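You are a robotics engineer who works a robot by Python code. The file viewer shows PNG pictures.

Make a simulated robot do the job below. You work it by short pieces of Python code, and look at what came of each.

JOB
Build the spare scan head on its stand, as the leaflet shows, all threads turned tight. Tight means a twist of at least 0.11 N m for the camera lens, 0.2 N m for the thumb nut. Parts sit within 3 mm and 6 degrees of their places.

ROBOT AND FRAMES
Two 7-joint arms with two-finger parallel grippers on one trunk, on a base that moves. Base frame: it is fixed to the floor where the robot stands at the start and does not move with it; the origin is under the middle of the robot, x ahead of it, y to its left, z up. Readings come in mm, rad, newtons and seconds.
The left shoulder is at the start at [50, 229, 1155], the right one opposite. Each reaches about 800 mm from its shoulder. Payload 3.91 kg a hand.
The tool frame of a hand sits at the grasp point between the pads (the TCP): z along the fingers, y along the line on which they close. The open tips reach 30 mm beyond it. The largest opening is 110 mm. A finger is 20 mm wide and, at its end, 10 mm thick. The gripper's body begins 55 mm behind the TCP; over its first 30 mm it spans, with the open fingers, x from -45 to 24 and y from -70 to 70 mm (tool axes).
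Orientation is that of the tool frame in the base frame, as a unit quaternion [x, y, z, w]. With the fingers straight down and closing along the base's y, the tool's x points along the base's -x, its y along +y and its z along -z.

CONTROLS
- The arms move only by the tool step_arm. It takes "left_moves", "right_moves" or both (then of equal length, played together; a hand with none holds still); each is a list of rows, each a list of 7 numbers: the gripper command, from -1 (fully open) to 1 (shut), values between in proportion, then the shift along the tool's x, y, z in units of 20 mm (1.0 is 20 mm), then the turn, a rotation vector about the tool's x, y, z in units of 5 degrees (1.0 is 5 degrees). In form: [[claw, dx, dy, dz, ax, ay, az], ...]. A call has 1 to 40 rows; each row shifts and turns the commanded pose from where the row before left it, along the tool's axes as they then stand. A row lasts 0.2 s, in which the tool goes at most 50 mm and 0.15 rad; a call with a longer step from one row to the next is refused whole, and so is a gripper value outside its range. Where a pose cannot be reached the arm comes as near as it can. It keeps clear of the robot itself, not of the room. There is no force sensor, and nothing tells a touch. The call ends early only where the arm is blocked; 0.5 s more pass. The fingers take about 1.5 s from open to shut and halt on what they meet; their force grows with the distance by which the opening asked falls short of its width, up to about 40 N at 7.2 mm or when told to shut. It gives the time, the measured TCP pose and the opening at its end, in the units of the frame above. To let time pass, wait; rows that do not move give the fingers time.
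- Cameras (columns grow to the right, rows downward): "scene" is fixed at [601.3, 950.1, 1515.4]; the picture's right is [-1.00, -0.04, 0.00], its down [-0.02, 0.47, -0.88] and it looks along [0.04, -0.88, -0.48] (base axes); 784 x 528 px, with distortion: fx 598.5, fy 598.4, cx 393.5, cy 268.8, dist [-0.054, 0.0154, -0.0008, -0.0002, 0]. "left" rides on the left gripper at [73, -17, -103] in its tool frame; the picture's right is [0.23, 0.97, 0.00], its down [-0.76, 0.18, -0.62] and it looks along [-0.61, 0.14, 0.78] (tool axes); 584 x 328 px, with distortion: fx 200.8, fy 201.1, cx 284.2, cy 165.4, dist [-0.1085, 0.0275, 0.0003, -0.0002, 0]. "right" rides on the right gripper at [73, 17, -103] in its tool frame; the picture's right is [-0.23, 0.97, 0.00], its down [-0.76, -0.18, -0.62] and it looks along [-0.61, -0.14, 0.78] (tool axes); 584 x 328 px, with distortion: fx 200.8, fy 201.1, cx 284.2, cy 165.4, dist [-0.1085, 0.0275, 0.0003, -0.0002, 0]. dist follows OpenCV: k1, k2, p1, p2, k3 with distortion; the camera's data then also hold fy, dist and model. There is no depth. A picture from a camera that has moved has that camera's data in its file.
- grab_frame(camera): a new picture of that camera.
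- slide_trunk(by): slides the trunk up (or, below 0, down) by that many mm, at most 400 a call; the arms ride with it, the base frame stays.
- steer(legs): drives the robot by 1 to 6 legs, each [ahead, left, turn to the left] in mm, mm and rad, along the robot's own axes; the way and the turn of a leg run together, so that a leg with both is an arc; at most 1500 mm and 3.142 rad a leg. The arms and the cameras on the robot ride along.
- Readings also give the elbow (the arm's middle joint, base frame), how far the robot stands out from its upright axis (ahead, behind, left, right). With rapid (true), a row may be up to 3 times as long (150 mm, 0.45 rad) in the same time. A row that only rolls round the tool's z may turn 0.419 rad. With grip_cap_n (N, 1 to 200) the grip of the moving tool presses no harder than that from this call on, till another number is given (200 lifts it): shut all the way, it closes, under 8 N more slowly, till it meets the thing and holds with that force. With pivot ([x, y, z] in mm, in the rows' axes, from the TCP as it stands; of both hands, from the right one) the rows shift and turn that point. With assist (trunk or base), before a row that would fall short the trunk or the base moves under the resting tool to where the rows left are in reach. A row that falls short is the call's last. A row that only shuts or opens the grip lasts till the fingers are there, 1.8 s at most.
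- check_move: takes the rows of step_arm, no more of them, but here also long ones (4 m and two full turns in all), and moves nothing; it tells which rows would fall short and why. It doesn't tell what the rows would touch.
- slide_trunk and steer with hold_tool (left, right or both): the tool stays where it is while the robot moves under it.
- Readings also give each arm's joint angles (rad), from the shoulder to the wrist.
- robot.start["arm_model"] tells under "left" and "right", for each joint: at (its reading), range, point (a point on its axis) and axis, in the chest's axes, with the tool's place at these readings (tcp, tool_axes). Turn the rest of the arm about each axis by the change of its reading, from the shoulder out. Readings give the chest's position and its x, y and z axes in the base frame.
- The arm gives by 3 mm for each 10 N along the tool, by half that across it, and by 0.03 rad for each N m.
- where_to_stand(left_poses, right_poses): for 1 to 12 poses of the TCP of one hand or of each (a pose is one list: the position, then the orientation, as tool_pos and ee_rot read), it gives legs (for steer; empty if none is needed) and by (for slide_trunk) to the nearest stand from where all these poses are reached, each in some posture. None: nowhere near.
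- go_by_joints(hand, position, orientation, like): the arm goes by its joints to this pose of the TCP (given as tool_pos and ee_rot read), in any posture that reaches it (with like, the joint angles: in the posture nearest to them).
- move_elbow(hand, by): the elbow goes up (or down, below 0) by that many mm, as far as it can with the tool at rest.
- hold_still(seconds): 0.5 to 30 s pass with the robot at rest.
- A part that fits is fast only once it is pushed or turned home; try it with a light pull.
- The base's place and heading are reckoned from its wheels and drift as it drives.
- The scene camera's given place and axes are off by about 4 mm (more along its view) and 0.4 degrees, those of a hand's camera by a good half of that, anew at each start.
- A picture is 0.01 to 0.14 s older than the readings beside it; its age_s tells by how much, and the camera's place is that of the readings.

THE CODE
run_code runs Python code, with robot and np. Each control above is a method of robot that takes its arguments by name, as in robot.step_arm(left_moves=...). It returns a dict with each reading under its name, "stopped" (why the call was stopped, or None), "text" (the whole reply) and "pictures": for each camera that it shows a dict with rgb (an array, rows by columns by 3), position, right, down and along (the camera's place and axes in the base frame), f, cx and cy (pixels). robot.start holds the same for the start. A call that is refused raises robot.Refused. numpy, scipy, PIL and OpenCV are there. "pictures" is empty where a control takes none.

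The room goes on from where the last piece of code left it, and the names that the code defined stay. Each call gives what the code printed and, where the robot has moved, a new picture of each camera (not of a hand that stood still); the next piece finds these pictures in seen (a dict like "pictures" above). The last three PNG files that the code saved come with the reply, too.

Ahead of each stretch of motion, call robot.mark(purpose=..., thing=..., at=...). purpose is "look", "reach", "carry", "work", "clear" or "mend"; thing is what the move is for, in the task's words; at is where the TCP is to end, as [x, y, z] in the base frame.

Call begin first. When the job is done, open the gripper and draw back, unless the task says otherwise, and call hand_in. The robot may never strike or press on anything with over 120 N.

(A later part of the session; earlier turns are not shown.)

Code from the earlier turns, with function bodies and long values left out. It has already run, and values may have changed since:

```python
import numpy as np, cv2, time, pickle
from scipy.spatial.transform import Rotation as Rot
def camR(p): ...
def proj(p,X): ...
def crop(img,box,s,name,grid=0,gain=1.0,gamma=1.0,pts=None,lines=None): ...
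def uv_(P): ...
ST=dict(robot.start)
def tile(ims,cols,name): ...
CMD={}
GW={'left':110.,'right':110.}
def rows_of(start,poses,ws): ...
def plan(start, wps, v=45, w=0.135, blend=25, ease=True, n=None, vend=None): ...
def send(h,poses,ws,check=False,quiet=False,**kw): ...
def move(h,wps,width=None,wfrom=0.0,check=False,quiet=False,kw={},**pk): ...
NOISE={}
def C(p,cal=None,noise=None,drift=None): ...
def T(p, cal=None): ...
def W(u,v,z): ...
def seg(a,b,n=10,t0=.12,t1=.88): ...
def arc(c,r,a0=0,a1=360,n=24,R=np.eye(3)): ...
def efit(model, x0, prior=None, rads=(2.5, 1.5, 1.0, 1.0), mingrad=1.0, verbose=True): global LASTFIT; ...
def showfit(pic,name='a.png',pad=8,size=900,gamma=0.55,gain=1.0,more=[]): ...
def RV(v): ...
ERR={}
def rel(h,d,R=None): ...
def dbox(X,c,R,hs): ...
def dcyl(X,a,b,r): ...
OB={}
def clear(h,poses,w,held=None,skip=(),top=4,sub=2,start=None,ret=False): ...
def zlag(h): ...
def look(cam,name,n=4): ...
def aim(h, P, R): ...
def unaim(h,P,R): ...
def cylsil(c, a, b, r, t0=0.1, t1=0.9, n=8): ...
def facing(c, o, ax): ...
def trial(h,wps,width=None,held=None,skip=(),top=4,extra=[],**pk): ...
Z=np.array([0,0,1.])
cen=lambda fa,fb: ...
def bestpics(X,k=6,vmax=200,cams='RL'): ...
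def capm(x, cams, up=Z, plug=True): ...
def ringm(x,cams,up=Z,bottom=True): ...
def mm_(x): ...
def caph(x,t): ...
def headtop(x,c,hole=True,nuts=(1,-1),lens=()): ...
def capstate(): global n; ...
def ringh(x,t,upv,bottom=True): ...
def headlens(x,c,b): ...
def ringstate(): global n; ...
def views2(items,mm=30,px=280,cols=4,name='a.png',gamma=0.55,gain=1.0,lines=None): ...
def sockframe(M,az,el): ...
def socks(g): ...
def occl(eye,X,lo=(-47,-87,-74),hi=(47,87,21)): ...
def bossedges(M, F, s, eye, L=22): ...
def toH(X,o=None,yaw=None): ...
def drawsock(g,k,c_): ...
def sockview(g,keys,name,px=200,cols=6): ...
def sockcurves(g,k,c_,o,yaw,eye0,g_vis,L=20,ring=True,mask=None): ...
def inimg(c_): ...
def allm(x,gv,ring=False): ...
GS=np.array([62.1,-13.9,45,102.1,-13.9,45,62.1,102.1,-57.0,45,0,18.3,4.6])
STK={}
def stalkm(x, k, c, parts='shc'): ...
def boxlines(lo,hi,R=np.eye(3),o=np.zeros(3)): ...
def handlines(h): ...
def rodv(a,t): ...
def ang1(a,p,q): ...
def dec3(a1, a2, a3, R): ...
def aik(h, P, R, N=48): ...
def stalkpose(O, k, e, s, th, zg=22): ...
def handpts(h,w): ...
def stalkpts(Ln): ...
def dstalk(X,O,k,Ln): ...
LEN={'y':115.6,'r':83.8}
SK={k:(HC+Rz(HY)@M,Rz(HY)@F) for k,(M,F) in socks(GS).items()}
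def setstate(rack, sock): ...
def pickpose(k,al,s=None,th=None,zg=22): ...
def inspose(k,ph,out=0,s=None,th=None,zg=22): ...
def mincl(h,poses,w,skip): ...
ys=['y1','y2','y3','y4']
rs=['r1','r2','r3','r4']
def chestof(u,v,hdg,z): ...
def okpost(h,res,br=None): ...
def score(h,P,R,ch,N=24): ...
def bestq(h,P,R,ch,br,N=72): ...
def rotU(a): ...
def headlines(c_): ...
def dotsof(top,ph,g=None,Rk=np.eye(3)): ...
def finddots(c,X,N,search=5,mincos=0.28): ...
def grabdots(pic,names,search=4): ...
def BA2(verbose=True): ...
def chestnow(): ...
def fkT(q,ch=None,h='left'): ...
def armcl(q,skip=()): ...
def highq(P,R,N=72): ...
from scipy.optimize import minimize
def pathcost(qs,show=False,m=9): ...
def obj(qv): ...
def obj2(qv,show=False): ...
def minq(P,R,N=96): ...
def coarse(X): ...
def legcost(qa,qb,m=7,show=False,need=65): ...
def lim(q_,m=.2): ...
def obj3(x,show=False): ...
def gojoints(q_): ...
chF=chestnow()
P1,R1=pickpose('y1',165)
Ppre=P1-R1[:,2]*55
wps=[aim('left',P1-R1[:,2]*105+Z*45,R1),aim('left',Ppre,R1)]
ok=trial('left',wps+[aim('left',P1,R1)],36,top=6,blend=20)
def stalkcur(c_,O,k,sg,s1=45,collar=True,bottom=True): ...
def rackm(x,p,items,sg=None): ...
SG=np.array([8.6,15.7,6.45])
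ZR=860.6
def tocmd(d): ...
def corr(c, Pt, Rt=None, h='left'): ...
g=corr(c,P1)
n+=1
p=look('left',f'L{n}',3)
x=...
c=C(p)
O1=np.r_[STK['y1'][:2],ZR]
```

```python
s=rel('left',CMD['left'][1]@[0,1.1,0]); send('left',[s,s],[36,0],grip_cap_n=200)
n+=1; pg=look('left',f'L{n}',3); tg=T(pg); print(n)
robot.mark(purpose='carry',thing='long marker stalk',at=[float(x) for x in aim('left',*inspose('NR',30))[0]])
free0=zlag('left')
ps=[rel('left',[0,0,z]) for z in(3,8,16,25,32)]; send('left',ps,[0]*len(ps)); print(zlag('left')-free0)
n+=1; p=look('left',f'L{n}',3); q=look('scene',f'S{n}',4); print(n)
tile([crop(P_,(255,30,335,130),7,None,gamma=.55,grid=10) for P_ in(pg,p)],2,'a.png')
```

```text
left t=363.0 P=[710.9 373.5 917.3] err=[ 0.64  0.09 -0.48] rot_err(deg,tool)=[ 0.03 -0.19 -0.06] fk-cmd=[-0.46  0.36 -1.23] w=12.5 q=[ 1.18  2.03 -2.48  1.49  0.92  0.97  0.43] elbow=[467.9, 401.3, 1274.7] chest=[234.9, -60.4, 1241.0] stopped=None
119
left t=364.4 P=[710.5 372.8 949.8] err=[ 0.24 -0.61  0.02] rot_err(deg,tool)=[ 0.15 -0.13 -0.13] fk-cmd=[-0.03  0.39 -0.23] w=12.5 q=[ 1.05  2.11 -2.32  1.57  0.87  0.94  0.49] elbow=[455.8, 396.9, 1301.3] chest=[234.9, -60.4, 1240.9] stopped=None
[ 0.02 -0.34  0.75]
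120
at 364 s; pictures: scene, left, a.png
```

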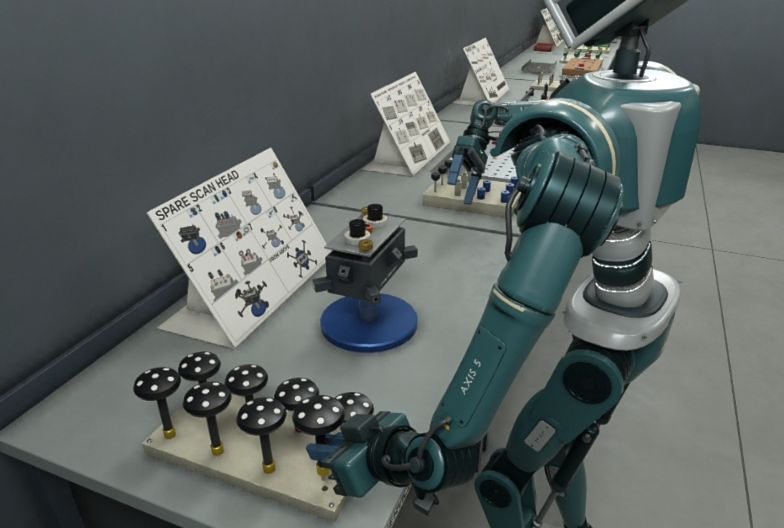

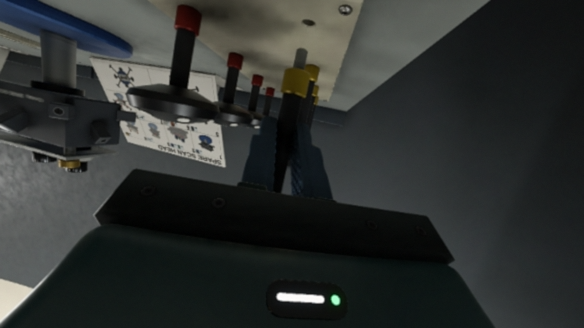

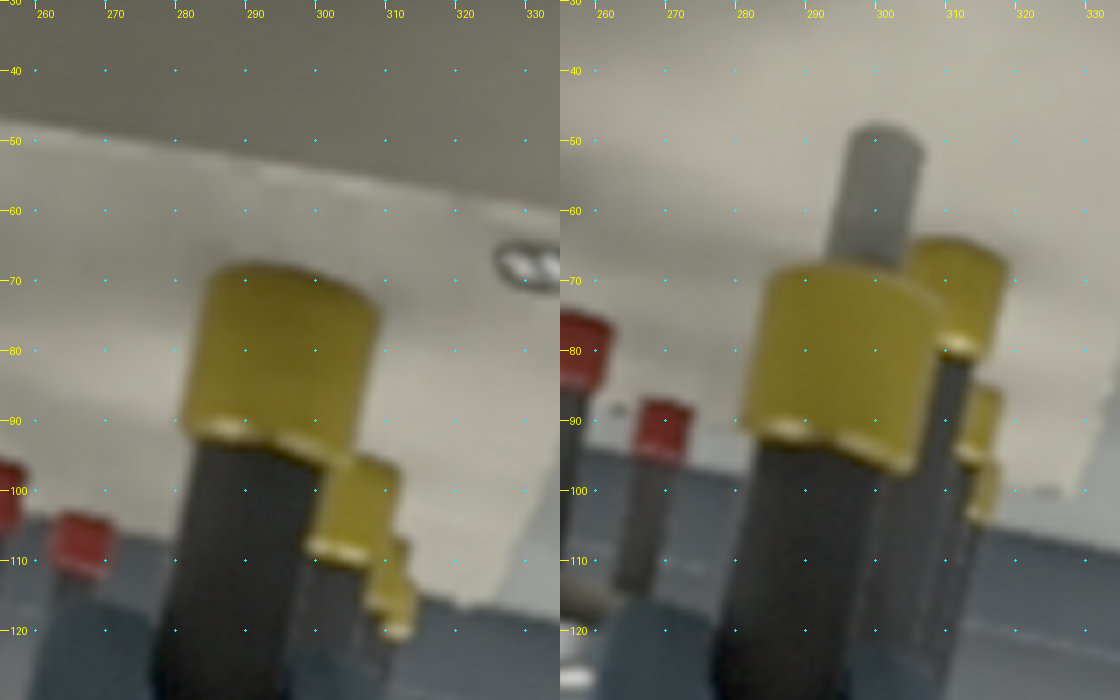

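```python
x=efit(lambda x:rackm(np.r_[x,SG,0],pg,[('r1',40),('r2',40)]),NOISE['L118'],prior=[.7,.7,.7,.1,.1,.1],rads=(2,1.5,1),verbose=False); NOISE[pg['name']]=x.copy(); cg=C(pg); print(x)
Ot=cg['R'].T@(O1-cg['P']); kt=cg['R'].T@Z; print('from the rack',Ot,kt,Ot+kt*46)
def heldm(x,t,Ot,kt,pin=None,shaft=True):
    k=kt+[x[3]*kt[2],x[4],-x[3]*kt[0]]; k/=np.linalg.norm(k); O=Ot+x[:3]; F=facing(t,O,k)
    out=cylsil(t,O,O+k*SG[1],SG[0]-.15,.2,.8,n=6)+[(t,arc(O,SG[0]-.15,-50,50,8,F))]
    if shaft: out+=cylsil(t,O+k*18,O+k*30,SG[2],0,1,n=5)
    if pin is not None: out+=cylsil(t,O-k*(pin[1]-2),O-k*4,pin[0],0,1,n=7)+[(t,arc(O-k*pin[1],pin[0]-.3,-45,45,6,F))]
    return out
t=T(p)
xh=efit(lambda x:heldm(x,t,Ot,kt,x[5:7],False),np.r_[np.zeros(5),3.8,14],prior=[.5,.5,.3,.003,.005,.5,3],rads=(3,2,1.5,1)); showfit(p['name'],'a.png',size=700)
```

```text
[ 0.81  0.86 -0.73 -0.06  0.22 -0.26]
from the rack [41.11  1.57 41.63] [-0.89 -0.   -0.45] [ 0.09  1.37 20.82]
fit [ 0.17 -1.03 -0.12  0.   -0.01  3.74 14.49] sd [0.1  0.06 0.33 0.   0.01 0.06 0.12]
  per-curve mean/rms/used [(-1.01, 0.0, 2), (0.19, 0.12, 6), (0.04, 0.35, 8), (-0.08, 0.2, 7), (-0.07, 0.08, 7), (0.01, 0.15, 6)]
at 364 s; pictures: a.png
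```

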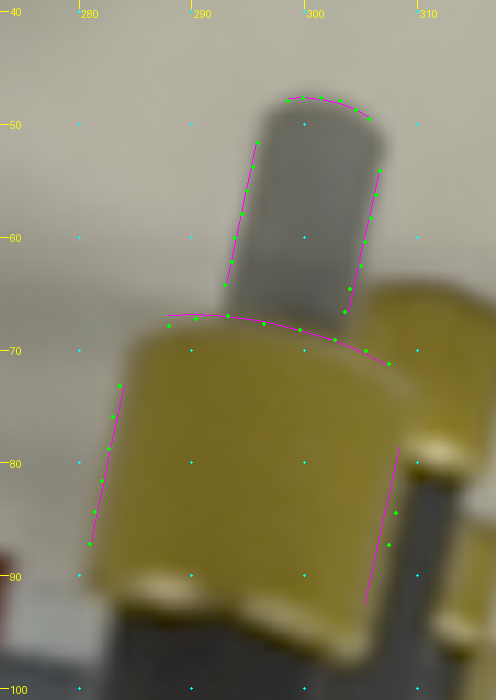

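```python
PIN=np.array([3.74,14.4])
def applyh(x,Ot,kt):
    k=kt+[x[3]*kt[2],x[4],-x[3]*kt[0]]; return Ot+x[:3],k/np.linalg.norm(k)
Ot,kt=applyh(xh,Ot,kt); print(Ot,kt)
def inframe(kt):
    e=np.array([0,0,-1.]); e=e-kt*(e@kt); e/=np.linalg.norm(e); return np.c_[e,np.cross(kt,e),kt]
def sockpose(k,ph,out,Ot,kt):
    M,F=SK[k]; e=F[:,1]*np.cos(np.radians(ph))+F[:,0]*np.sin(np.radians(ph)); R=np.c_[e,np.cross(F[:,2],e),F[:,2]]@inframe(kt).T
    return M+F[:,2]*out-R@Ot,R
def heldpts(Ot,kt,Ln): return Ot+stalkpts(Ln)@inframe(kt).T
def jpath(qa,qb,m=8): return [fkT(qa+(qb-qa)*s_)[:2] for s_ in np.linspace(0,1,m+1)[1:-1]]
def simq(poses,q_start,verbose=True):
    # follow the poses with the posture nearest to the last one, favouring joint margins
    q_=np.array(q_start); worst=(9,); cl=(999,); out=[]
    for i,(P,R) in enumerate(poses):
        res=aik('left',chF[1].T@(P-chF[0]),chF[1].T@R,120)
        if res is None: print('out of reach at',i); return None
        Q,Mg,E,Wc=res; m=np.minimum(Mg.min(1),Q[:,3]); c_=np.abs(Q-q_).sum(1)*.5+4*np.maximum(0,.35-m); j=c_.argmin(); q_=Q[j]; out.append(q_)
        worst=min(worst,(round(float(m[j]),2),i,int(Mg[j].argmin())+1)); cl=min(cl,armcl(q_)+(i,))
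    if verbose: print('sim: least margin',worst,'arm clearance',cl,'min |q6|',np.abs(np.array(out)[:,5]).min().round(2),'end',q_)
    return out
def truenow(): return unaim('left',*CMD['left'])
setstate(ys[1:]+rs,[]); held=heldpts(Ot,kt,LEN['y'])
Pa,Ra=truenow(); A=(Pa+Z*75,Ra); hov=sockpose('NR',30,22.4,Ot,kt); B=sockpose('NR',30,45,Ot,kt); B=(B[0]+Z*70,B[1])
qa=highq(*A)[1]; qb=highq(*B)[1]; print(qa,qb)
for P_,R_ in jpath(qa,qb): print(uv_(P_).round(0),uv_(R_[:,2]).round(2),uv_(R_@kt).round(2))
```

```text
[41.28  0.53 41.51] [-0.89 -0.01 -0.45]
[-0.15  2.06 -1.77  1.72  1.42  1.46  0.34] [ 1.97 -0.09 -2.05  1.74 -1.01  1.7   2.52]
[538. 465. 955.] [ 0.78 -0.59 -0.21] [0.07 0.56 0.82]
[552. 322. 943.] [ 0.51 -0.84  0.17] [0.33 0.83 0.45]
[546. 197. 975.] [ 0.04 -0.87  0.49] [0.72 0.67 0.2 ]
[ 518.  110. 1015.] [-0.5  -0.65  0.56] [0.95 0.18 0.25]
[ 487.   61. 1037.] [-0.91 -0.26  0.32] [ 0.78 -0.36  0.51]
[ 477.   37. 1038.] [-0.97  0.18 -0.15] [ 0.24 -0.72  0.66]
[ 503.   15. 1036.] [-0.63  0.51 -0.59] [-0.37 -0.81  0.46]
at 364 s; pictures: none, as the robot has not moved
```

```python
def slerp(Ra,Rb,s_): return Ra@Rot.from_rotvec(Rot.from_matrix(Ra.T@Rb).as_rotvec()*s_).as_matrix()
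def testpath(wps,width,held=None,skip=(),top=5,check=True,**pk):
    ps=plan(CMD['left'],[aim('left',*w) for w in wps],**pk); tp=[unaim('left',*x) for x in ps]
    clear('left',tp,width,held,skip,top,start=truenow()); qs=simq(tp,ST['left_joint angles'])
    if check:
        r=robot.check_move(left_moves=rows_of(CMD['left'],ps,[GW['left']]*len(ps))[:40]); print(len(ps),'rows:',r['text']); return 'every row' in r['text']
print(np.degrees(Rot.from_matrix(Ra.T@hov[1]).magnitude()),uv_(hov[0]),uv_(hov[1][:,2]))
wps=[A,(W(640,470,1130),slerp(Ra,hov[1],.2)),(W(690,280,1190),slerp(Ra,hov[1],.5)),(W(640,70,1160),slerp(Ra,hov[1],.85)),B,hov]
testpath(wps,13,held,blend=25,w=0.135)
```

```text
158.04479112867452 [568.47  -2.34 986.39] [-0.    0.64 -0.77]
clearance: [('boss', (6.4, 26, 'held')), ('mod1', (25.1, 23, 'held')), ('rack', (28.7, 1, 'held')), ('lensR', (29.1, 21, 'held')), ('head', (30.6, 26, 'held'))]
sim: least margin (-0.55, 23, 2) arm clearance (68, 'lensR', 25) min |q6| 0.54 end [-1.62  3.08  1.27  1.71 -1.43  1.93  2.61]
26 rows: left hand would fall short: row 20, 21, 22, 23, 24, 25 (row 20: joint 1, 2 at its end (1 is at the shoulder); short by 17.0 mm and 0.07 rad; another posture of the arm reaches the last pose; with assist the robot looks for a place from which the rows are in reach)
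at 364 s; pictures: scene
```

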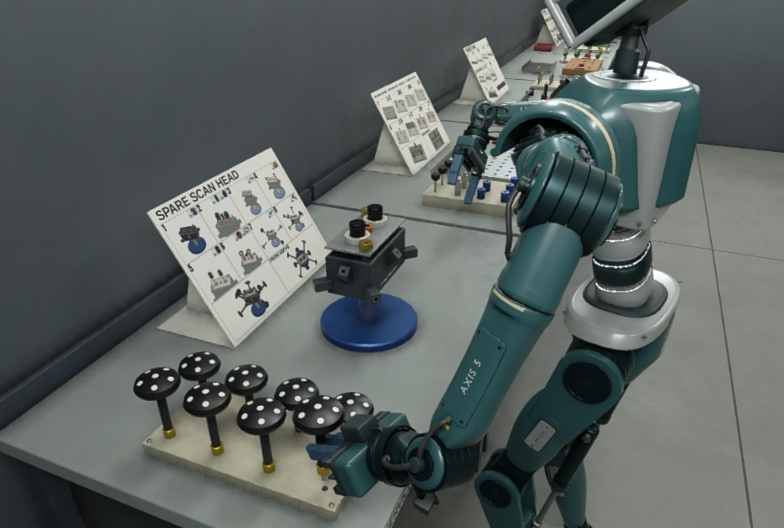

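```python
def chk(wps,**pk):
    ps=plan(CMD['left'],[aim('left',*w) for w in wps],**pk); r=robot.check_move(left_moves=rows_of(CMD['left'],ps,[GW['left']]*len(ps))[:40]); return 'every row' in r['text'],len(ps),r['text'],ps
def clr(ps,width,held,skip=()):
    return clear('left',[unaim('left',*x) for x in ps],width,held,skip,start=truenow(),ret=True)
print(uv_(Pa),uv_(Ra[:,2]))
t0=time.time()
for nm,vias in dict(
  a=[((700,560,1050),.05),((760,380,1110),.3),((730,200,1190),.6),((640,60,1160),.9)],
  b=[((660,520,1050),.0),((720,380,1060),.15),((720,220,1180),.5),((640,60,1160),.9)],
  c=[((620,480,1050),.3),((680,360,1090),.55),((700,210,1190),.8),((640,60,1160),.95)],
  d=[((660,470,1050),.1),((720,340,1100),.3),((720,200,1190),.55),((650,50,1160),.85)],
  e=[((700,600,1060),.2),((790,420,1100),.5),((740,220,1190),.8),((640,60,1160),.95)]).items():
    wps=[A]+[(W(*v),slerp(Ra,hov[1],s_)) for v,s_ in vias]+[B,hov]; ok,nr,tx,ps=chk(wps,blend=25); print(nm,nr,tx[:150],clr(ps,13,held,('boss',))[:3],round(time.time()-t0))
```

```text
[530.2  594.84 949.78] [ 0.86 -0.23 -0.45]
a 29 left hand would fall short: row 22, 23, 24, 25, 26, 27, 28 (row 22: joint 1, 2 at its end (1 is at the shoulder); short by 4.0 mm and 0.017 rad; anoth [('y2', (-3.4, 4, 'held')), ('y3', (14.8, 6, 'held')), ('mod1', (26.3, 26, 'held'))] 2
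b 30 left hand would fall short: row 23, 24, 25, 26, 27, 28, 29 (row 23: joint 1, 2 at its end (1 is at the shoulder); short by 5.0 mm and 0.035 rad; anoth [('y2', (11.8, 4, 'held')), ('mod1', (26.3, 27, 'held')), ('r2', (28.4, 5, 'held'))] 4
c 28 left hand would fall short: row 21, 22, 23, 24, 25, 26, 28 (row 21: joint 1, 2, 6 at its end (1 is at the shoulder); short by 9.0 mm and 0.017 rad; an [('lens1', (24.2, 16, 'held')), ('mod1', (26.6, 25, 'held')), ('rack', (28.7, 1, 'held'))] 5
d 27 left hand would fall short: row 21, 22, 23, 24, 25, 26 (row 21: joint 1, 2 at its end (1 is at the shoulder); short by 28.0 mm and 0.122 rad; another  [('r2', (23.6, 5, 'held')), ('y2', (25.5, 4, 'held')), ('mod1', (25.9, 24, 'held'))] 7
e 28 left hand would fall short: row 21, 22, 23, 24, 25, 26, 28 (row 21: joint 1, 2, 6 at its end (1 is at the shoulder); short by 10.0 mm and 0.017 rad; a [('y2', (-4.5, 4, 'held')), ('y3', (13.7, 6, 'held')), ('mod1', (27.1, 25, 'held'))] 8
at 364 s; pictures: scene
```

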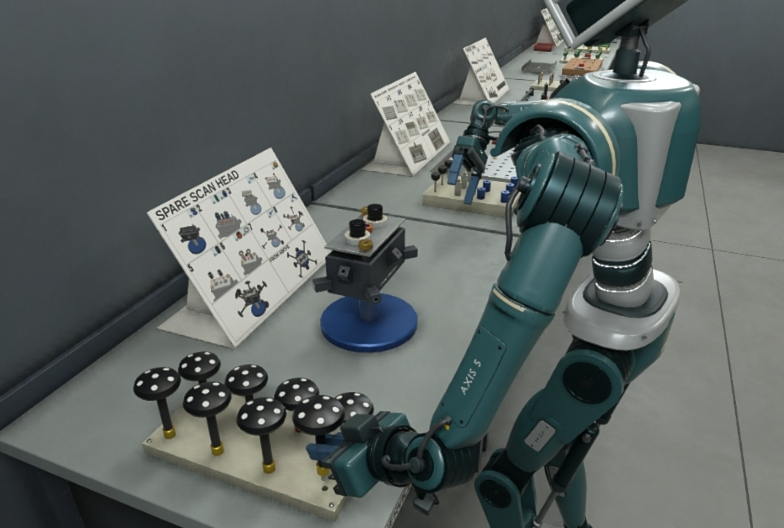

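```python
def nearq(P,R,qref,w=np.array([1,1,1,1,1,1,1.])):
    res=aik('left',chF[1].T@(P-chF[0]),chF[1].T@R,180)
    if res is None: return None
    Q,Mg,E,Wc=res; return Q[(np.abs(Q-qref)*w).sum(1).argmin()]
def jtest(qa,qb,width,held=None,m=25,show=True,skip=()):
    T_=[fkT(qa+(qb-qa)*s_) for s_ in np.linspace(0,1,m)]; P_=np.array([t[0] for t in T_]); dl=(P_[-1]-P_[0])/np.linalg.norm(P_[-1]-P_[0])
    dev=np.linalg.norm((P_-P_[0])-np.outer((P_-P_[0])@dl,dl),axis=1).max(); sink=min(P_[0,2],P_[-1,2])-P_[:,2].min()
    cl=clear('left',[t[:2] for t in T_],width,held,skip,ret=True); ac=min(armcl(qa+(qb-qa)*s_) for s_ in np.linspace(0,1,9))
    rot=sum(Rot.from_matrix(a[1].T@b[1]).magnitude() for a,b in zip(T_[:-1],T_[1:]))
    if show:
        print('L',round(np.linalg.norm(np.diff(P_,axis=0),axis=1).sum()),'rot',round(np.degrees(rot)),'dev',round(dev),'sink',round(sink),'clear',cl[:3],'arm',ac)
        print('   ',[uv_(p_).round(0).astype(int).tolist() for p_ in P_[::max(1,(m-1)//6)]])
    return cl[0][1][0],dev,sink
qn=np.array(ST['left_joint angles']); qa=nearq(*A,qn); print(qa); jtest(qa,qb,13,held)
```

```text
[ 0.78  2.26 -2.06  1.72  0.85  0.96  0.58]
L 675 rot 246 dev 109 sink 53 clear [('head', (-35.8, 16, 'bracket')), ('lensR', (-12.5, 15, 'box')), ('lens1', (-12.3, 15, 'wrist'))] arm (-45, 'head')
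    [[530, 595, 1025], [613, 408, 972], [626, 233, 986], [590, 115, 1016], [550, 54, 1032], [539, 21, 1039], [553, -18, 1056]]
at 364 s; pictures: none, as the robot has not moved
```

```python
def mkfast(rack,sock):
    caps=np.array([STK[k]-[0,0,12] for k in rack]+[SK[k][0]+SK[k][1][:,2]*(LEN['y' if len(k)==2 else 'r']-12) for k in sock]).reshape(-1,3); nr=len(rack)
    def f(X):
        Y=uv_(X); d=np.minimum(dbox(Y,np.array([678,162,1010.]),np.eye(3),np.array([70,110,72])),Y[:,2]-np.where(Y[:,0]>460,860,0))
        if nr:
            D=X[:,None,:]-caps[None,:nr]; r=np.hypot(D[...,0],D[...,1]); zz=D[...,2]
            d=np.minimum(d,np.minimum(np.hypot(np.maximum(r-33,0),np.maximum(np.abs(zz)-12,0)),np.hypot(np.maximum(r-8,0),np.maximum(zz,0))).min(1))
        if len(caps)>nr: d=np.minimum(d,(np.linalg.norm(X[:,None,:]-caps[None,nr:],axis=2)-35).min(1))
        return min(d.min(),OB['leaflet'](X).min())
    return f
def legc(qa,qb,pts,fast,m=11,need=30,need0=14):
    S=np.linspace(0,1,m)**1.5; T_=[fkT(qa+(qb-qa)*s_) for s_ in S]; P_=np.array([t[0] for t in T_]); E_=np.array([t[2][3] for t in T_])
    L=np.linalg.norm(np.diff(P_,axis=0),axis=1).sum(); rot=sum(np.arccos(np.clip((np.trace(a[1].T@b[1])-1)/2,-1,1)) for a,b in zip(T_[:-1],T_[1:]))
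    pen=sum(max(0,min(need,need0+150*s_)-fast(t[0]+pts@t[1].T)) for t,s_ in zip(T_[1:],S[1:])); dl=(P_[-1]-P_[0])/np.linalg.norm(P_[-1]-P_[0]); dev=np.linalg.norm((P_-P_[0])-np.outer((P_-P_[0])@dl,dl),axis=1).max(); sink=min(P_[0,2],P_[-1,2])-P_[:,2].min()
    return L+80*rot+.2*np.linalg.norm(np.diff(E_,axis=0),axis=1).sum()+20*pen+3*max(0,dev-120)+10*max(0,sink-15)
fast=mkfast(ys[1:]+rs,[]); pts=np.concatenate([handpts('left',13)[0][::7],held[::2]])
mid=W(690,200,1190)
def obj4(qv):
    P_,R_,_=fkT(qv); rem=np.linalg.norm(P_-mid)+80*Rot.from_matrix(R_.T@hov[1]).magnitude()
    return legc(qn,qv,pts,fast)+1.05*rem+lim(qv,.25)+2000*max(0,qv[1]-1.35)+2000*max(0,.7-qv[5])+20*max(0,45-fast(P_+pts@R_.T))+500*max(0,1.2-qv[0])
out=[]; t0=time.time()
for g in([1.8,1.3,-1.8,1.8,-0.3,.9,1.2],[2.2,1.2,-2.2,1.7,0.3,.9,1.],[2.0,0.8,-1.8,1.8,-0.6,1.1,1.7]):
    s=minimize(obj4,np.array(g),method='Powell',options=dict(maxfev=900,xtol=.02)); out.append((s.fun,s.x)); print(round(s.fun),s.x,round(time.time()-t0)); jtest(qn,s.x,13,held)
```

```text
2127 [ 1.84  1.35 -0.95  1.61 -0.94  1.76  2.56] 11
L 620 rot 128 dev 110 sink 0 clear [('r2', (-3.4, 4, 'held')), ('y2', (5.7, 3, 'tip')), ('r1', (13.4, 6, 'camera'))] arm (51, 'y2')
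    [[533, 595, 950], [645, 495, 1014], [697, 403, 1095], [710, 337, 1171], [709, 298, 1237], [707, 281, 1302], [702, 281, 1377]]
2946 [ 2.04  1.35 -2.06  1.69  0.35  1.57  2.75] 23
L 621 rot 150 dev 123 sink 0 clear [('r1', (-4.8, 8, 'camera')), ('r2', (-4.7, 4, 'held')), ('y2', (-2.3, 6, 'body'))] arm (12, 'y2')
    [[533, 595, 950], [621, 514, 977], [685, 433, 1031], [719, 358, 1101], [724, 293, 1177], [705, 240, 1248], [668, 201, 1308]]
2006 [ 1.47  1.34 -0.48  1.58 -0.83  1.76  2.36] 35
L 637 rot 119 dev 120 sink 0 clear [('r2', (-4.9, 4, 'held')), ('y2', (1.9, 3, 'tip')), ('rack', (17.7, 1, 'held'))] arm (61, 'y2')
    [[533, 595, 950], [654, 500, 1027], [709, 408, 1117], [719, 338, 1201], [710, 298, 1271], [698, 282, 1334], [685, 289, 1397]]
at 364 s; pictures: none, as the robot has not moved
```

```python
def obj5(qv,qa,goal):
    P_,R_,_=fkT(qv); rem=np.linalg.norm(P_-goal[0])+80*Rot.from_matrix(R_.T@goal[1]).magnitude()
    return legc(qa,qv,pts,fast,m=9,need=40,need0=40)+1.1*rem+lim(qv,.22)+2000*max(0,qv[1]-1.3)+2000*max(0,.7-qv[5])+500*max(0,1.2-qv[0])
Bh=(B[0]+Z*75,B[1]); t0=time.time()
for v,s_ in(((600,520,1130),.2),((640,450,1170),.35),((660,400,1190),.5)):
    V1=(W(*v),slerp(Ra,hov[1],s_)); qa=nearq(*V1,[0.3,2.3,-1.6,1.9,0.3,0.9,1.0]); print(v,qa)
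    s=minimize(obj5,highq(*Bh)[1],args=(qa,Bh),method='Powell',options=dict(maxfev=800,xtol=.02)); print(round(s.fun+np.linalg.norm(V1[0]-A[0])+80*s_*2.76),s.x,round(time.time()-t0)); jtest(qa,s.x,13,held)
```

```text
(600, 520, 1130) [ 0.52  2.52 -1.42  1.95  0.29  0.72  0.99]
1320 [ 1.96  1.3  -0.8   2.29 -0.82  1.79  2.57] 4
L 447 rot 135 dev 88 sink 1 clear [('studs', (65.6, 9, 'held')), ('mod1', (74.7, 9, 'held')), ('lens1', (75.7, 10, 'held'))] arm (220, 'y2')
    [[600, 520, 1130], [633, 402, 1143], [628, 304, 1186], [598, 240, 1229], [565, 206, 1260], [544, 192, 1287], [533, 187, 1322]]
(640, 450, 1170) [ 0.14  2.72 -1.05  2.03  0.29  0.73  0.99]
1325 [ 2.23  1.3  -1.26  2.21 -0.81  1.79  2.38] 12
L 333 rot 130 dev 51 sink 3 clear [('studs', (78.7, 11, 'held')), ('mod1', (84.1, 10, 'held')), ('lens1', (93.9, 12, 'held'))] arm (244, 'studs')
    [[640, 450, 1170], [624, 390, 1168], [611, 323, 1184], [592, 266, 1210], [573, 226, 1237], [561, 202, 1266], [556, 191, 1308]]
(660, 400, 1190) [-0.08  2.94 -0.83  2.03  0.22  0.8   0.97]
1253 [ 1.37  1.3  -1.13  2.19 -0.89  1.74  2.3 ] 19
L 279 rot 106 dev 56 sink 14 clear [('lens1', (58.3, 22, 'body')), ('studs', (64.0, 20, 'body')), ('mod1', (70.6, 25, 'held'))] arm (139, 'lens1')
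    [[660, 400, 1190], [617, 384, 1166], [587, 346, 1144], [566, 301, 1130], [555, 258, 1125], [554, 220, 1127], [565, 186, 1139]]
at 364 s; pictures: none, as the robot has not moved
```

```python
A=(Pa+Z*95,Ra); qa=nearq(*A,qn+[-.25,.15,.25,.15,0,0,.1]); print(qa)
def obj5(qv,qa,goal):
    P_,R_,_=fkT(qv); rem=np.linalg.norm(P_-goal[0])+80*Rot.from_matrix(R_.T@goal[1]).magnitude()
    return legc(qa,qv,pts,fast,m=11,need=40,need0=25)+1.3*rem+lim(qv,.25)+2000*max(0,qv[1]-1.2)+2000*max(0,.7-qv[5])+500*max(0,1.2-qv[0])+1500*max(0,qv[3]-2.0)
t0=time.time(); out=[]
for g in(highq(*Bh)[1],[2.3,0.5,-1.8,1.7,-0.8,1.3,2.2],[2.2,1.0,-1.7,1.7,-0.6,1.2,1.8],[2.0,0.2,-1.5,1.5,-1.0,1.6,2.4]):
    s=minimize(obj5,np.array(g),args=(qa,Bh),method='Nelder-Mead',options=dict(maxfev=900,initial_simplex=np.array(g)+np.r_[np.zeros((1,7)),0.25*np.eye(7)])); out.append((s.fun,s.x)); print(round(s.fun),s.x,round(time.time()-t0)); jtest(qa,s.x,13,held)
```

```text
[ 0.73  2.31 -2.01  1.74  0.84  0.97  0.62]
1554 [ 1.94  1.2  -0.86  1.99 -0.61  1.76  2.75] 8
L 633 rot 165 dev 144 sink 0 clear [('y2', (36.9, 2, 'held')), ('r2', (45.3, 3, 'held')), ('r1', (46.3, 2, 'held'))] arm (99, 'y2')
    [[530, 595, 1045], [632, 464, 1083], [666, 347, 1160], [648, 263, 1237], [608, 212, 1294], [572, 186, 1335], [545, 172, 1378]]
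1437 [ 1.76  1.21 -1.09  1.84 -0.51  1.76  1.07] 16
L 576 rot 171 dev 115 sink 0 clear [('y2', (35.1, 2, 'held')), ('r2', (40.8, 3, 'held')), ('r1', (45.7, 7, 'camera'))] arm (92, 'y2')
    [[530, 595, 1045], [621, 480, 1066], [663, 372, 1121], [664, 288, 1183], [644, 230, 1237], [620, 194, 1280], [603, 171, 1322]]
1543 [ 1.94  1.2  -1.48  1.43 -0.39  1.76  1.89] 25
L 562 rot 129 dev 102 sink 1 clear [('y2', (32.7, 3, 'held')), ('r2', (37.0, 4, 'held')), ('r1', (38.3, 8, 'camera'))] arm (66, 'y2')
    [[530, 595, 1045], [614, 511, 1053], [671, 427, 1092], [703, 353, 1146], [714, 293, 1205], [714, 247, 1267], [705, 212, 1331]]
1518 [ 1.92  1.2  -1.13  1.44 -0.86  1.76  2.28] 31
L 580 rot 123 dev 105 sink 0 clear [('y2', (33.7, 3, 'held')), ('r2', (40.8, 4, 'held')), ('r1', (46.1, 3, 'held'))] arm (97, 'y2')
    [[530, 595, 1045], [620, 500, 1063], [674, 414, 1108], [703, 346, 1163], [719, 298, 1222], [731, 265, 1292], [733, 243, 1375]]
at 364 s; pictures: none, as the robot has not moved
```

```python
def obj6(qv,qa,goal):
    P_,R_,_=fkT(qv); rem=np.linalg.norm(P_-goal[0])+80*Rot.from_matrix(R_.T@goal[1]).magnitude()
    return legc(qa,qv,pts,fast,m=11,need=35,need0=25)+1.1*rem+lim(qv,.25)+3000*max(0,qv[1]-1.35)+2000*max(0,.7-qv[5])+500*max(0,1.1-qv[0])+1500*max(0,qv[3]-2.05)+10*max(0,60-fast(P_+pts@R_.T))
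t0=time.time(); out=[]
for g in([1.6,1.35,-1.2,1.85,-.4,1.6,1.3],[1.7,1.35,-1.4,1.8,-.6,1.4,1.9],[1.3,1.35,-1.0,1.9,-.8,1.5,1.9]):
    g=np.array(g)
    for rep in range(2):
        s=minimize(obj6,g,args=(qa,Bh),method='Nelder-Mead',options=dict(maxfev=700,initial_simplex=g+np.r_[np.zeros((1,7)),-0.2*np.eye(7)])); g=s.x
    out.append((s.fun,s.x)); print(round(s.fun),s.x,round(time.time()-t0)); jtest(qa,s.x,13,held)
```

```text
1227 [ 1.54  1.35 -1.14  1.64 -0.42  1.73  1.69] 15
L 498 rot 128 dev 83 sink 0 clear [('y2', (34.3, 3, 'held')), ('r2', (42.7, 4, 'held')), ('r1', (46.7, 3, 'held'))] arm (86, 'y2')
    [[530, 595, 1045], [611, 505, 1062], [658, 418, 1101], [676, 346, 1149], [677, 291, 1195], [672, 252, 1238], [668, 226, 1280]]
1205 [ 1.1   1.35 -0.69  1.59 -0.49  1.76  2.37] 32
L 467 rot 114 dev 72 sink 0 clear [('y2', (34.6, 3, 'held')), ('r2', (47.2, 4, 'held')), ('r1', (50.2, 3, 'held'))] arm (102, 'y2')
    [[530, 595, 1045], [617, 505, 1070], [664, 418, 1109], [680, 348, 1152], [682, 298, 1192], [681, 267, 1227], [684, 251, 1260]]
1201 [ 1.15  1.35 -0.79  1.38 -0.74  1.76  2.18] 47
L 416 rot 101 dev 43 sink 0 clear [('y2', (33.4, 3, 'held')), ('r2', (44.5, 4, 'held')), ('r1', (49.1, 3, 'held'))] arm (101, 'y2')
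    [[530, 595, 1045], [610, 516, 1062], [658, 443, 1090], [685, 385, 1119], [704, 345, 1147], [725, 320, 1177], [748, 306, 1210]]
at 364 s; pictures: none, as the robot has not moved
```

```python
qv=sorted(out,key=lambda o:o[0])[0][1]
robot.mark(purpose='carry',thing='long marker stalk',at=[float(x) for x in aim('left',*sockpose('NR',30,0,Ot,kt))[0]])
move('left',[aim('left',*A)])
chF=chestnow(); cl,dev,sink=jtest(np.array(ST['left_joint angles']),qv,13,held)
if cl>25 and dev<150 and sink<30:
    gojoints(qv)
    n+=1; p=look('left',f'L{n}',3); print(n,grabdots(p['name'],['y2','y3','y4']+rs))
    Pa,Ra=truenow()
    wps=[(W(680,130,1190),slerp(Ra,hov[1],.55)),(B[0]+Z*40,slerp(Ra,hov[1],.97)),sockpose('NR',30,42,Ot,kt),hov]
    testpath(wps+[sockpose('NR',30,-3,Ot,kt)],13,held,skip=('boss',),blend=20)
```

```text
left t=365.6 P=[ 711.3  372.5 1044.2] err=[ 1.04 -0.91 -0.58] rot_err(deg,tool)=[ 0.15 -0.13 -0.13] fk-cmd=[ 1.23 -0.73 -1.37] w=12.5 q=[ 0.79  2.31 -2.    1.73  0.78  0.93  0.66] elbow=[426.2, 376.6, 1372.5] chest=[234.8, -60.5, 1240.9] stopped=None
L 412 rot 98 dev 40 sink 0 clear [('y2', (31.6, 3, 'held')), ('r2', (45.5, 4, 'held')), ('r1', (50.0, 3, 'held'))] arm (108, 'y2')
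    [[532, 595, 1043], [612, 518, 1064], [660, 446, 1092], [687, 389, 1122], [706, 348, 1150], [725, 322, 1179], [747, 307, 1210]]
left t=368.7 P=[ 807.4   25.8 1209.1] err=[-0.88 -0.84 -0.86] rot_err(deg,tool)=[-0.01 -0.17 -0.07] fk-cmd=[-0.03  0.41 -1.23] w=12.5 q=[ 1.15  1.36 -0.8   1.39 -0.74  1.75  2.17] elbow=[643.5, 298.1, 1223.8] chest=[234.9, -60.4, 1241.0] stopped=None
121 {'y2': 0, 'y3': 0, 'y4': 0, 'r1': 0, 'r2': 0, 'r3': 0, 'r4': 0}
clearance: [('head', (5.5, 18, 'held')), ('lensR', (29.0, 11, 'held')), ('mod1', (44.4, 13, 'held')), ('lens1', (47.3, 7, 'held')), ('cap', (58.2, 10, 'held'))]
sim: least margin (0.23, 2, 6) arm clearance (115, 'lensR', 17) min |q6| 1.62 end [ 1.8  -0.   -2.16  1.74 -1.22  1.63  2.48]
18 rows: every row is in reach
at 369 s; pictures: scene, left
```

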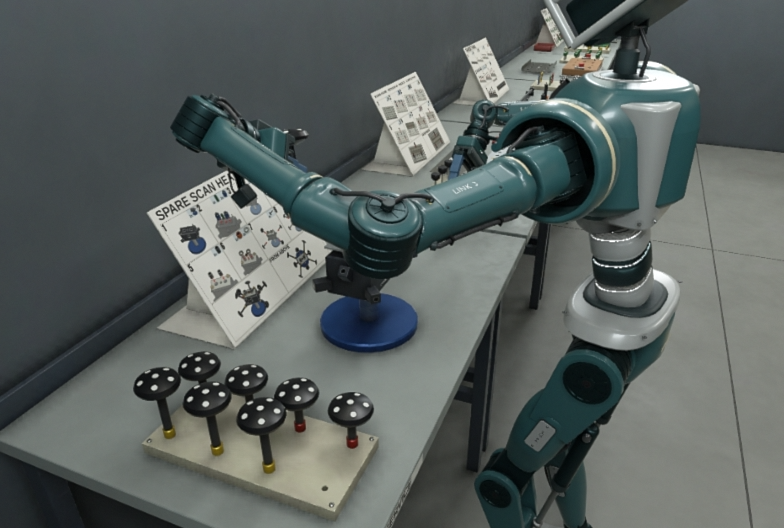

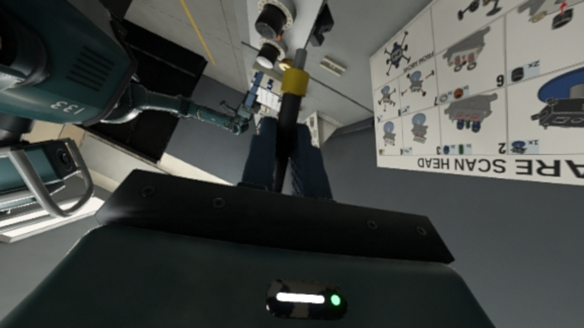

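```python
def domove(wps,width=None,**pk): return move('left',[aim('left',*w) for w in wps],width,**pk)
domove(wps,blend=20)
def snap3():
    global n
    n+=1; p=look('left',f'L{n}',4); q=look('scene',f'S{n}',8); r=look('right',f'R{n}',6); return p,q,r
def heldlines(c_,O,k,Ln):
    F=facing(c_,O,k); L=[arc(O,8.3,n=30,R=F),arc(O+k*15.7,8.3,n=30,R=F),arc(O-k*14.4,3.5,n=16,R=F),arc(O+k*(Ln-16.5),33,n=60,R=F)]+[x[1] for x in cylsil(c_,O+k*16,O+k*(Ln-25),6.2,0,1)+cylsil(c_,O-k*14.4,O,3.5,0,1)]
    return L
def showins(k,p,q,r,Ln,name='a.png',lines=True,mm=32):
    c=C(p); O=c['P']+c['R']@Ot; kk=c['R']@kt; ims=[]
    for P_ in(p,q,r):
        c_=C(P_); X=SK[k][0]+SK[k][1][:,2]*10; u=proj(c_,X); D=((X-c_['position'])@camR(c_).T)[2]; hf=mm*c_['f']/D
        L=[proj(c_,l) for l in drawsock(GS,k,c_)+heldlines(c_,O,kk,Ln)[:3]] if lines else None
        ims.append(crop(P_,(u[0]-hf,u[1]-hf,u[0]+hf,u[1]+hf),230/hf,None,gamma=.55,lines=L,grid=10))
    if name: tile(ims,3,name)
    return ims
p,q,r=snap3(); c=C(p); free=zlag('left'); print(n,'pin tip in socket frame',SK['NR'][1].T@(c['P']+c['R']@(Ot-kt*14.4)-SK['NR'][0]),free)
tile(showins('NR',p,q,r,115.6,None)+showins('NR',p,q,r,115.6,None,False),3,'a.png')
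```

```text
left t=372.6 P=[ 530.2 -200.4  986.6] err=[-0.36 -3.02  0.21] rot_err(deg,tool)=[-0.2  -0.02  0.12] fk-cmd=[-1.8  -1.05  0.02] w=12.5 q=[ 1.82 -0.08 -2.15  1.71 -1.16  1.61  2.51] elbow=[629.0, -107.8, 1303.4] chest=[233.8, -60.3, 1239.5] stopped=None
122 pin tip in socket frame [ 1.84 -0.19  9.25] [-1.08 -2.04  0.12]
at 373 s; pictures: scene, left, a.png
```

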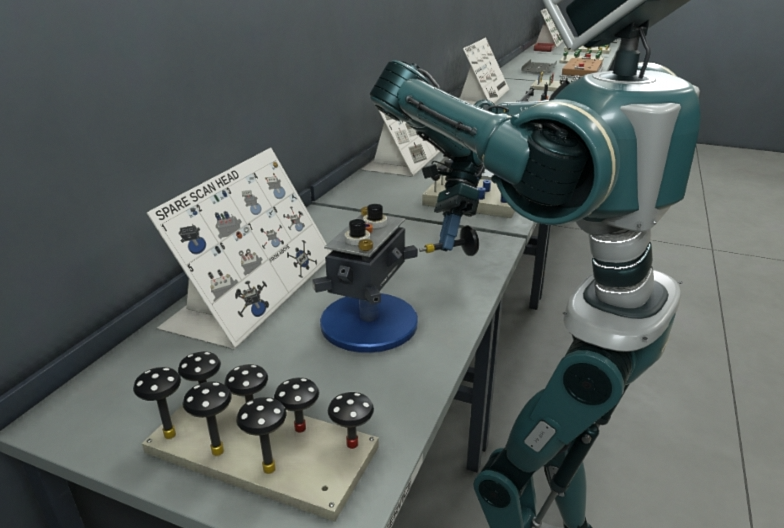

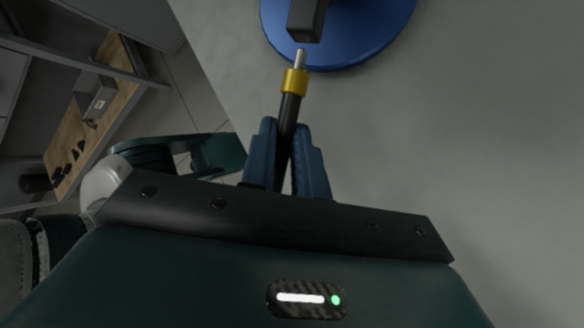

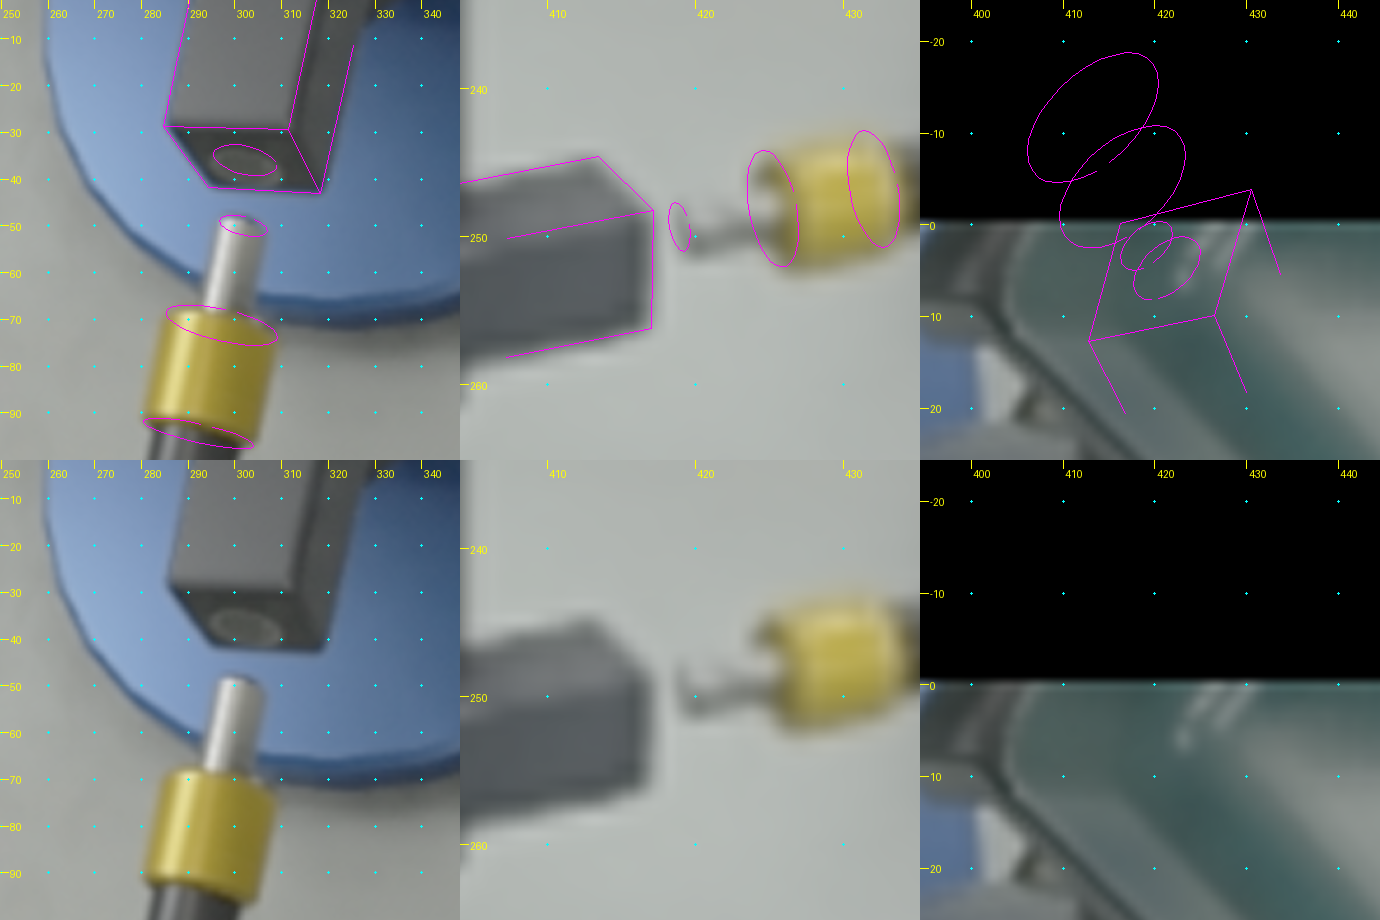

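```python
src='''
def bosscur(c_,k,side,dz=0,L=16,ringr=None,mask=None):
    M,F=SK[k]; eye=np.asarray(c_['position']); E,f=bossedges(M,F,18.3,eye,L); out=[]; eh=toH(eye)
    for a,b,sil in E:
        if not sil: continue
        P0=seg(a,b,9,.15,.85); X0=M+P0@F.T; m=~occl(eh,toH(X0)); u=proj(c_,X0); m&=(u[:,1]>3)&(u[:,0]>3)
        if mask is not None: m&=mask(X0)
        if m.sum()>=4: out.append((M,F,P0[m]))
    return out
def insfit(k,p,others,Ot,kt,Ln,prior_e=0.6,ring=True,verbose=True,capuse=True,bossuse=True):
    # x: hand shift in the socket frame(3), hand turn(3), stalk in hand(5), per other camera shift(2), boss side per camera, ring radius
    M,F=SK[k]; c0=C(p,noise=np.zeros(6)); t=T(p); cs=[C(o) for o in others]; no=len(cs); Fi=inframe(kt)
    O0=c0['P']+c0['R']@Ot; k0=c0['R']@kt
    def maskfor(c_):
        def mk(X):
            eye=np.asarray(c_['position']); ok=np.ones(len(X),bool)
            for s_ in np.linspace(0.02,0.6,60)**1.5:
                Y=X+(eye-X)*s_; ok&=(dstalk(Y,O0,k0,Ln)>1.5)&(dcyl(Y,O0-k0*14.4,O0,3.5)>1.5)
            return ok
        return mk
    BE=[bosscur(c_,k,18.3,mask=maskfor(c_)) for c_ in [c0]+cs]
    eye=np.asarray(c0['position']); ang=np.arange(0,360,18.); RP=np.c_[np.cos(np.radians(ang)),np.sin(np.radians(ang)),0*ang]
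    rm=maskfor(c0)(M+4.6*RP@F.T)&~occl(toH(eye),toH(M+4.6*RP@F.T)); runs=[r_ for r_ in np.split(np.arange(20),np.where(np.diff(rm.astype(int))!=0)[0]+1) if rm[r_[0]] and len(r_)>=3]
    def state(x):
        nn=np.r_[F@x[:3],x[3:6]]; c_=C(p,noise=np.r_[tocmd(nn[:3]),nn[3:]]); kk=kt+Fi[:,0]*x[9]+Fi[:,1]*x[10]; kk/=np.linalg.norm(kk); O=Ot+Fi@x[6:9]
        return c_,O,kk
    def model(x):
        c_,O,kk=state(x); out=heldm(np.zeros(5),t,O,kk,PIN,False); Ow=c_['P']+c_['R']@O; kw=c_['R']@kk
        for M_,F_,P0 in BE[0]: out.append((c_,M+(P0*[x[11]/18.3,x[11]/18.3,1]+[0,0,(x[11]-18.3)/2])@F.T))
        if ring:
            for r_ in runs: out.append((c_,M+x[12]*RP[r_]@F.T,dict(chan=(.34,.33,.33),pol=RINGPOL[0])))
        for i,c1 in enumerate(cs):
            y=x[13+4*i:17+4*i]; c2=dict(c1); c2['position']=c1['position']+c1['right']*y[0]+c1['down']*y[1]
            if bossuse:
                for M_,F_,P0 in BE[i+1]: out.append((c2,M+(P0*[y[2]/18.3,y[2]/18.3,1]+[0,0,(y[2]-18.3)/2])@F.T))
            out+=[(a,b,dict(chan=(.5,.5,-1) if Ln>100 else (1,-.5,-.5))) for a,b in cylsil(c2,Ow,Ow+kw*15.7,y[3],.2,.8,n=7)]
        return out
    x0=np.r_[np.zeros(11),18.6,4.9,np.tile([0,0,18.3,8.2],no)]; pr=np.r_[1.3,.9,1.3,.2,.2,.2,prior_e,.6,.5,.006,.01,.6,.4,np.tile([2,2,.6,.5],no)]
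    x=efit(model,x0,prior=pr,rads=(2.5,1.5,1.0),verbose=verbose)
    c_,O,kk=state(x); tip=F.T@(c_['P']+c_['R']@(O-kk*PIN[1])-M); ax=F.T@(c_['R']@kk)
    print(k,'pin tip (side, up, out)',tip,'axis deg',np.degrees(ax[:2]),'hand shift',x[:3],'in hand',x[6:9],'sizes',x[11:])
    return tip,ax,c_,O,kk
RINGPOL=[0]
'''
open('lib9.py','w').write(src); exec(src)
t0=time.time(); tip,ax,cI,O2,k2=insfit('NR',p,[q],Ot,kt,115.6,verbose=False); print(time.time()-t0)
tile([showfit(p['name'],None,size=650),showfit(q['name'],None,size=650,pad=4)],2,'a.png')
insfit('NR',p,[],Ot,kt,115.6,verbose=False);
```

```text
NR pin tip (side, up, out) [ 1.63 -1.5   8.24] axis deg [-1.62  3.69] hand shift [-1.06  0.04 -2.65] in hand [ 1.93 -0.05  0.93] sizes [18.17  4.98  0.31 -0.39 18.54  8.15]
3.2094945907592773
NR pin tip (side, up, out) [ -4.6  -15.92   1.4 ] axis deg [-1.73  1.03] hand shift [ -7.26 -15.92  -8.34] in hand [ 0.47 -0.16  0.51] sizes [16.55  4.67]
at 373 s; pictures: a.png
```

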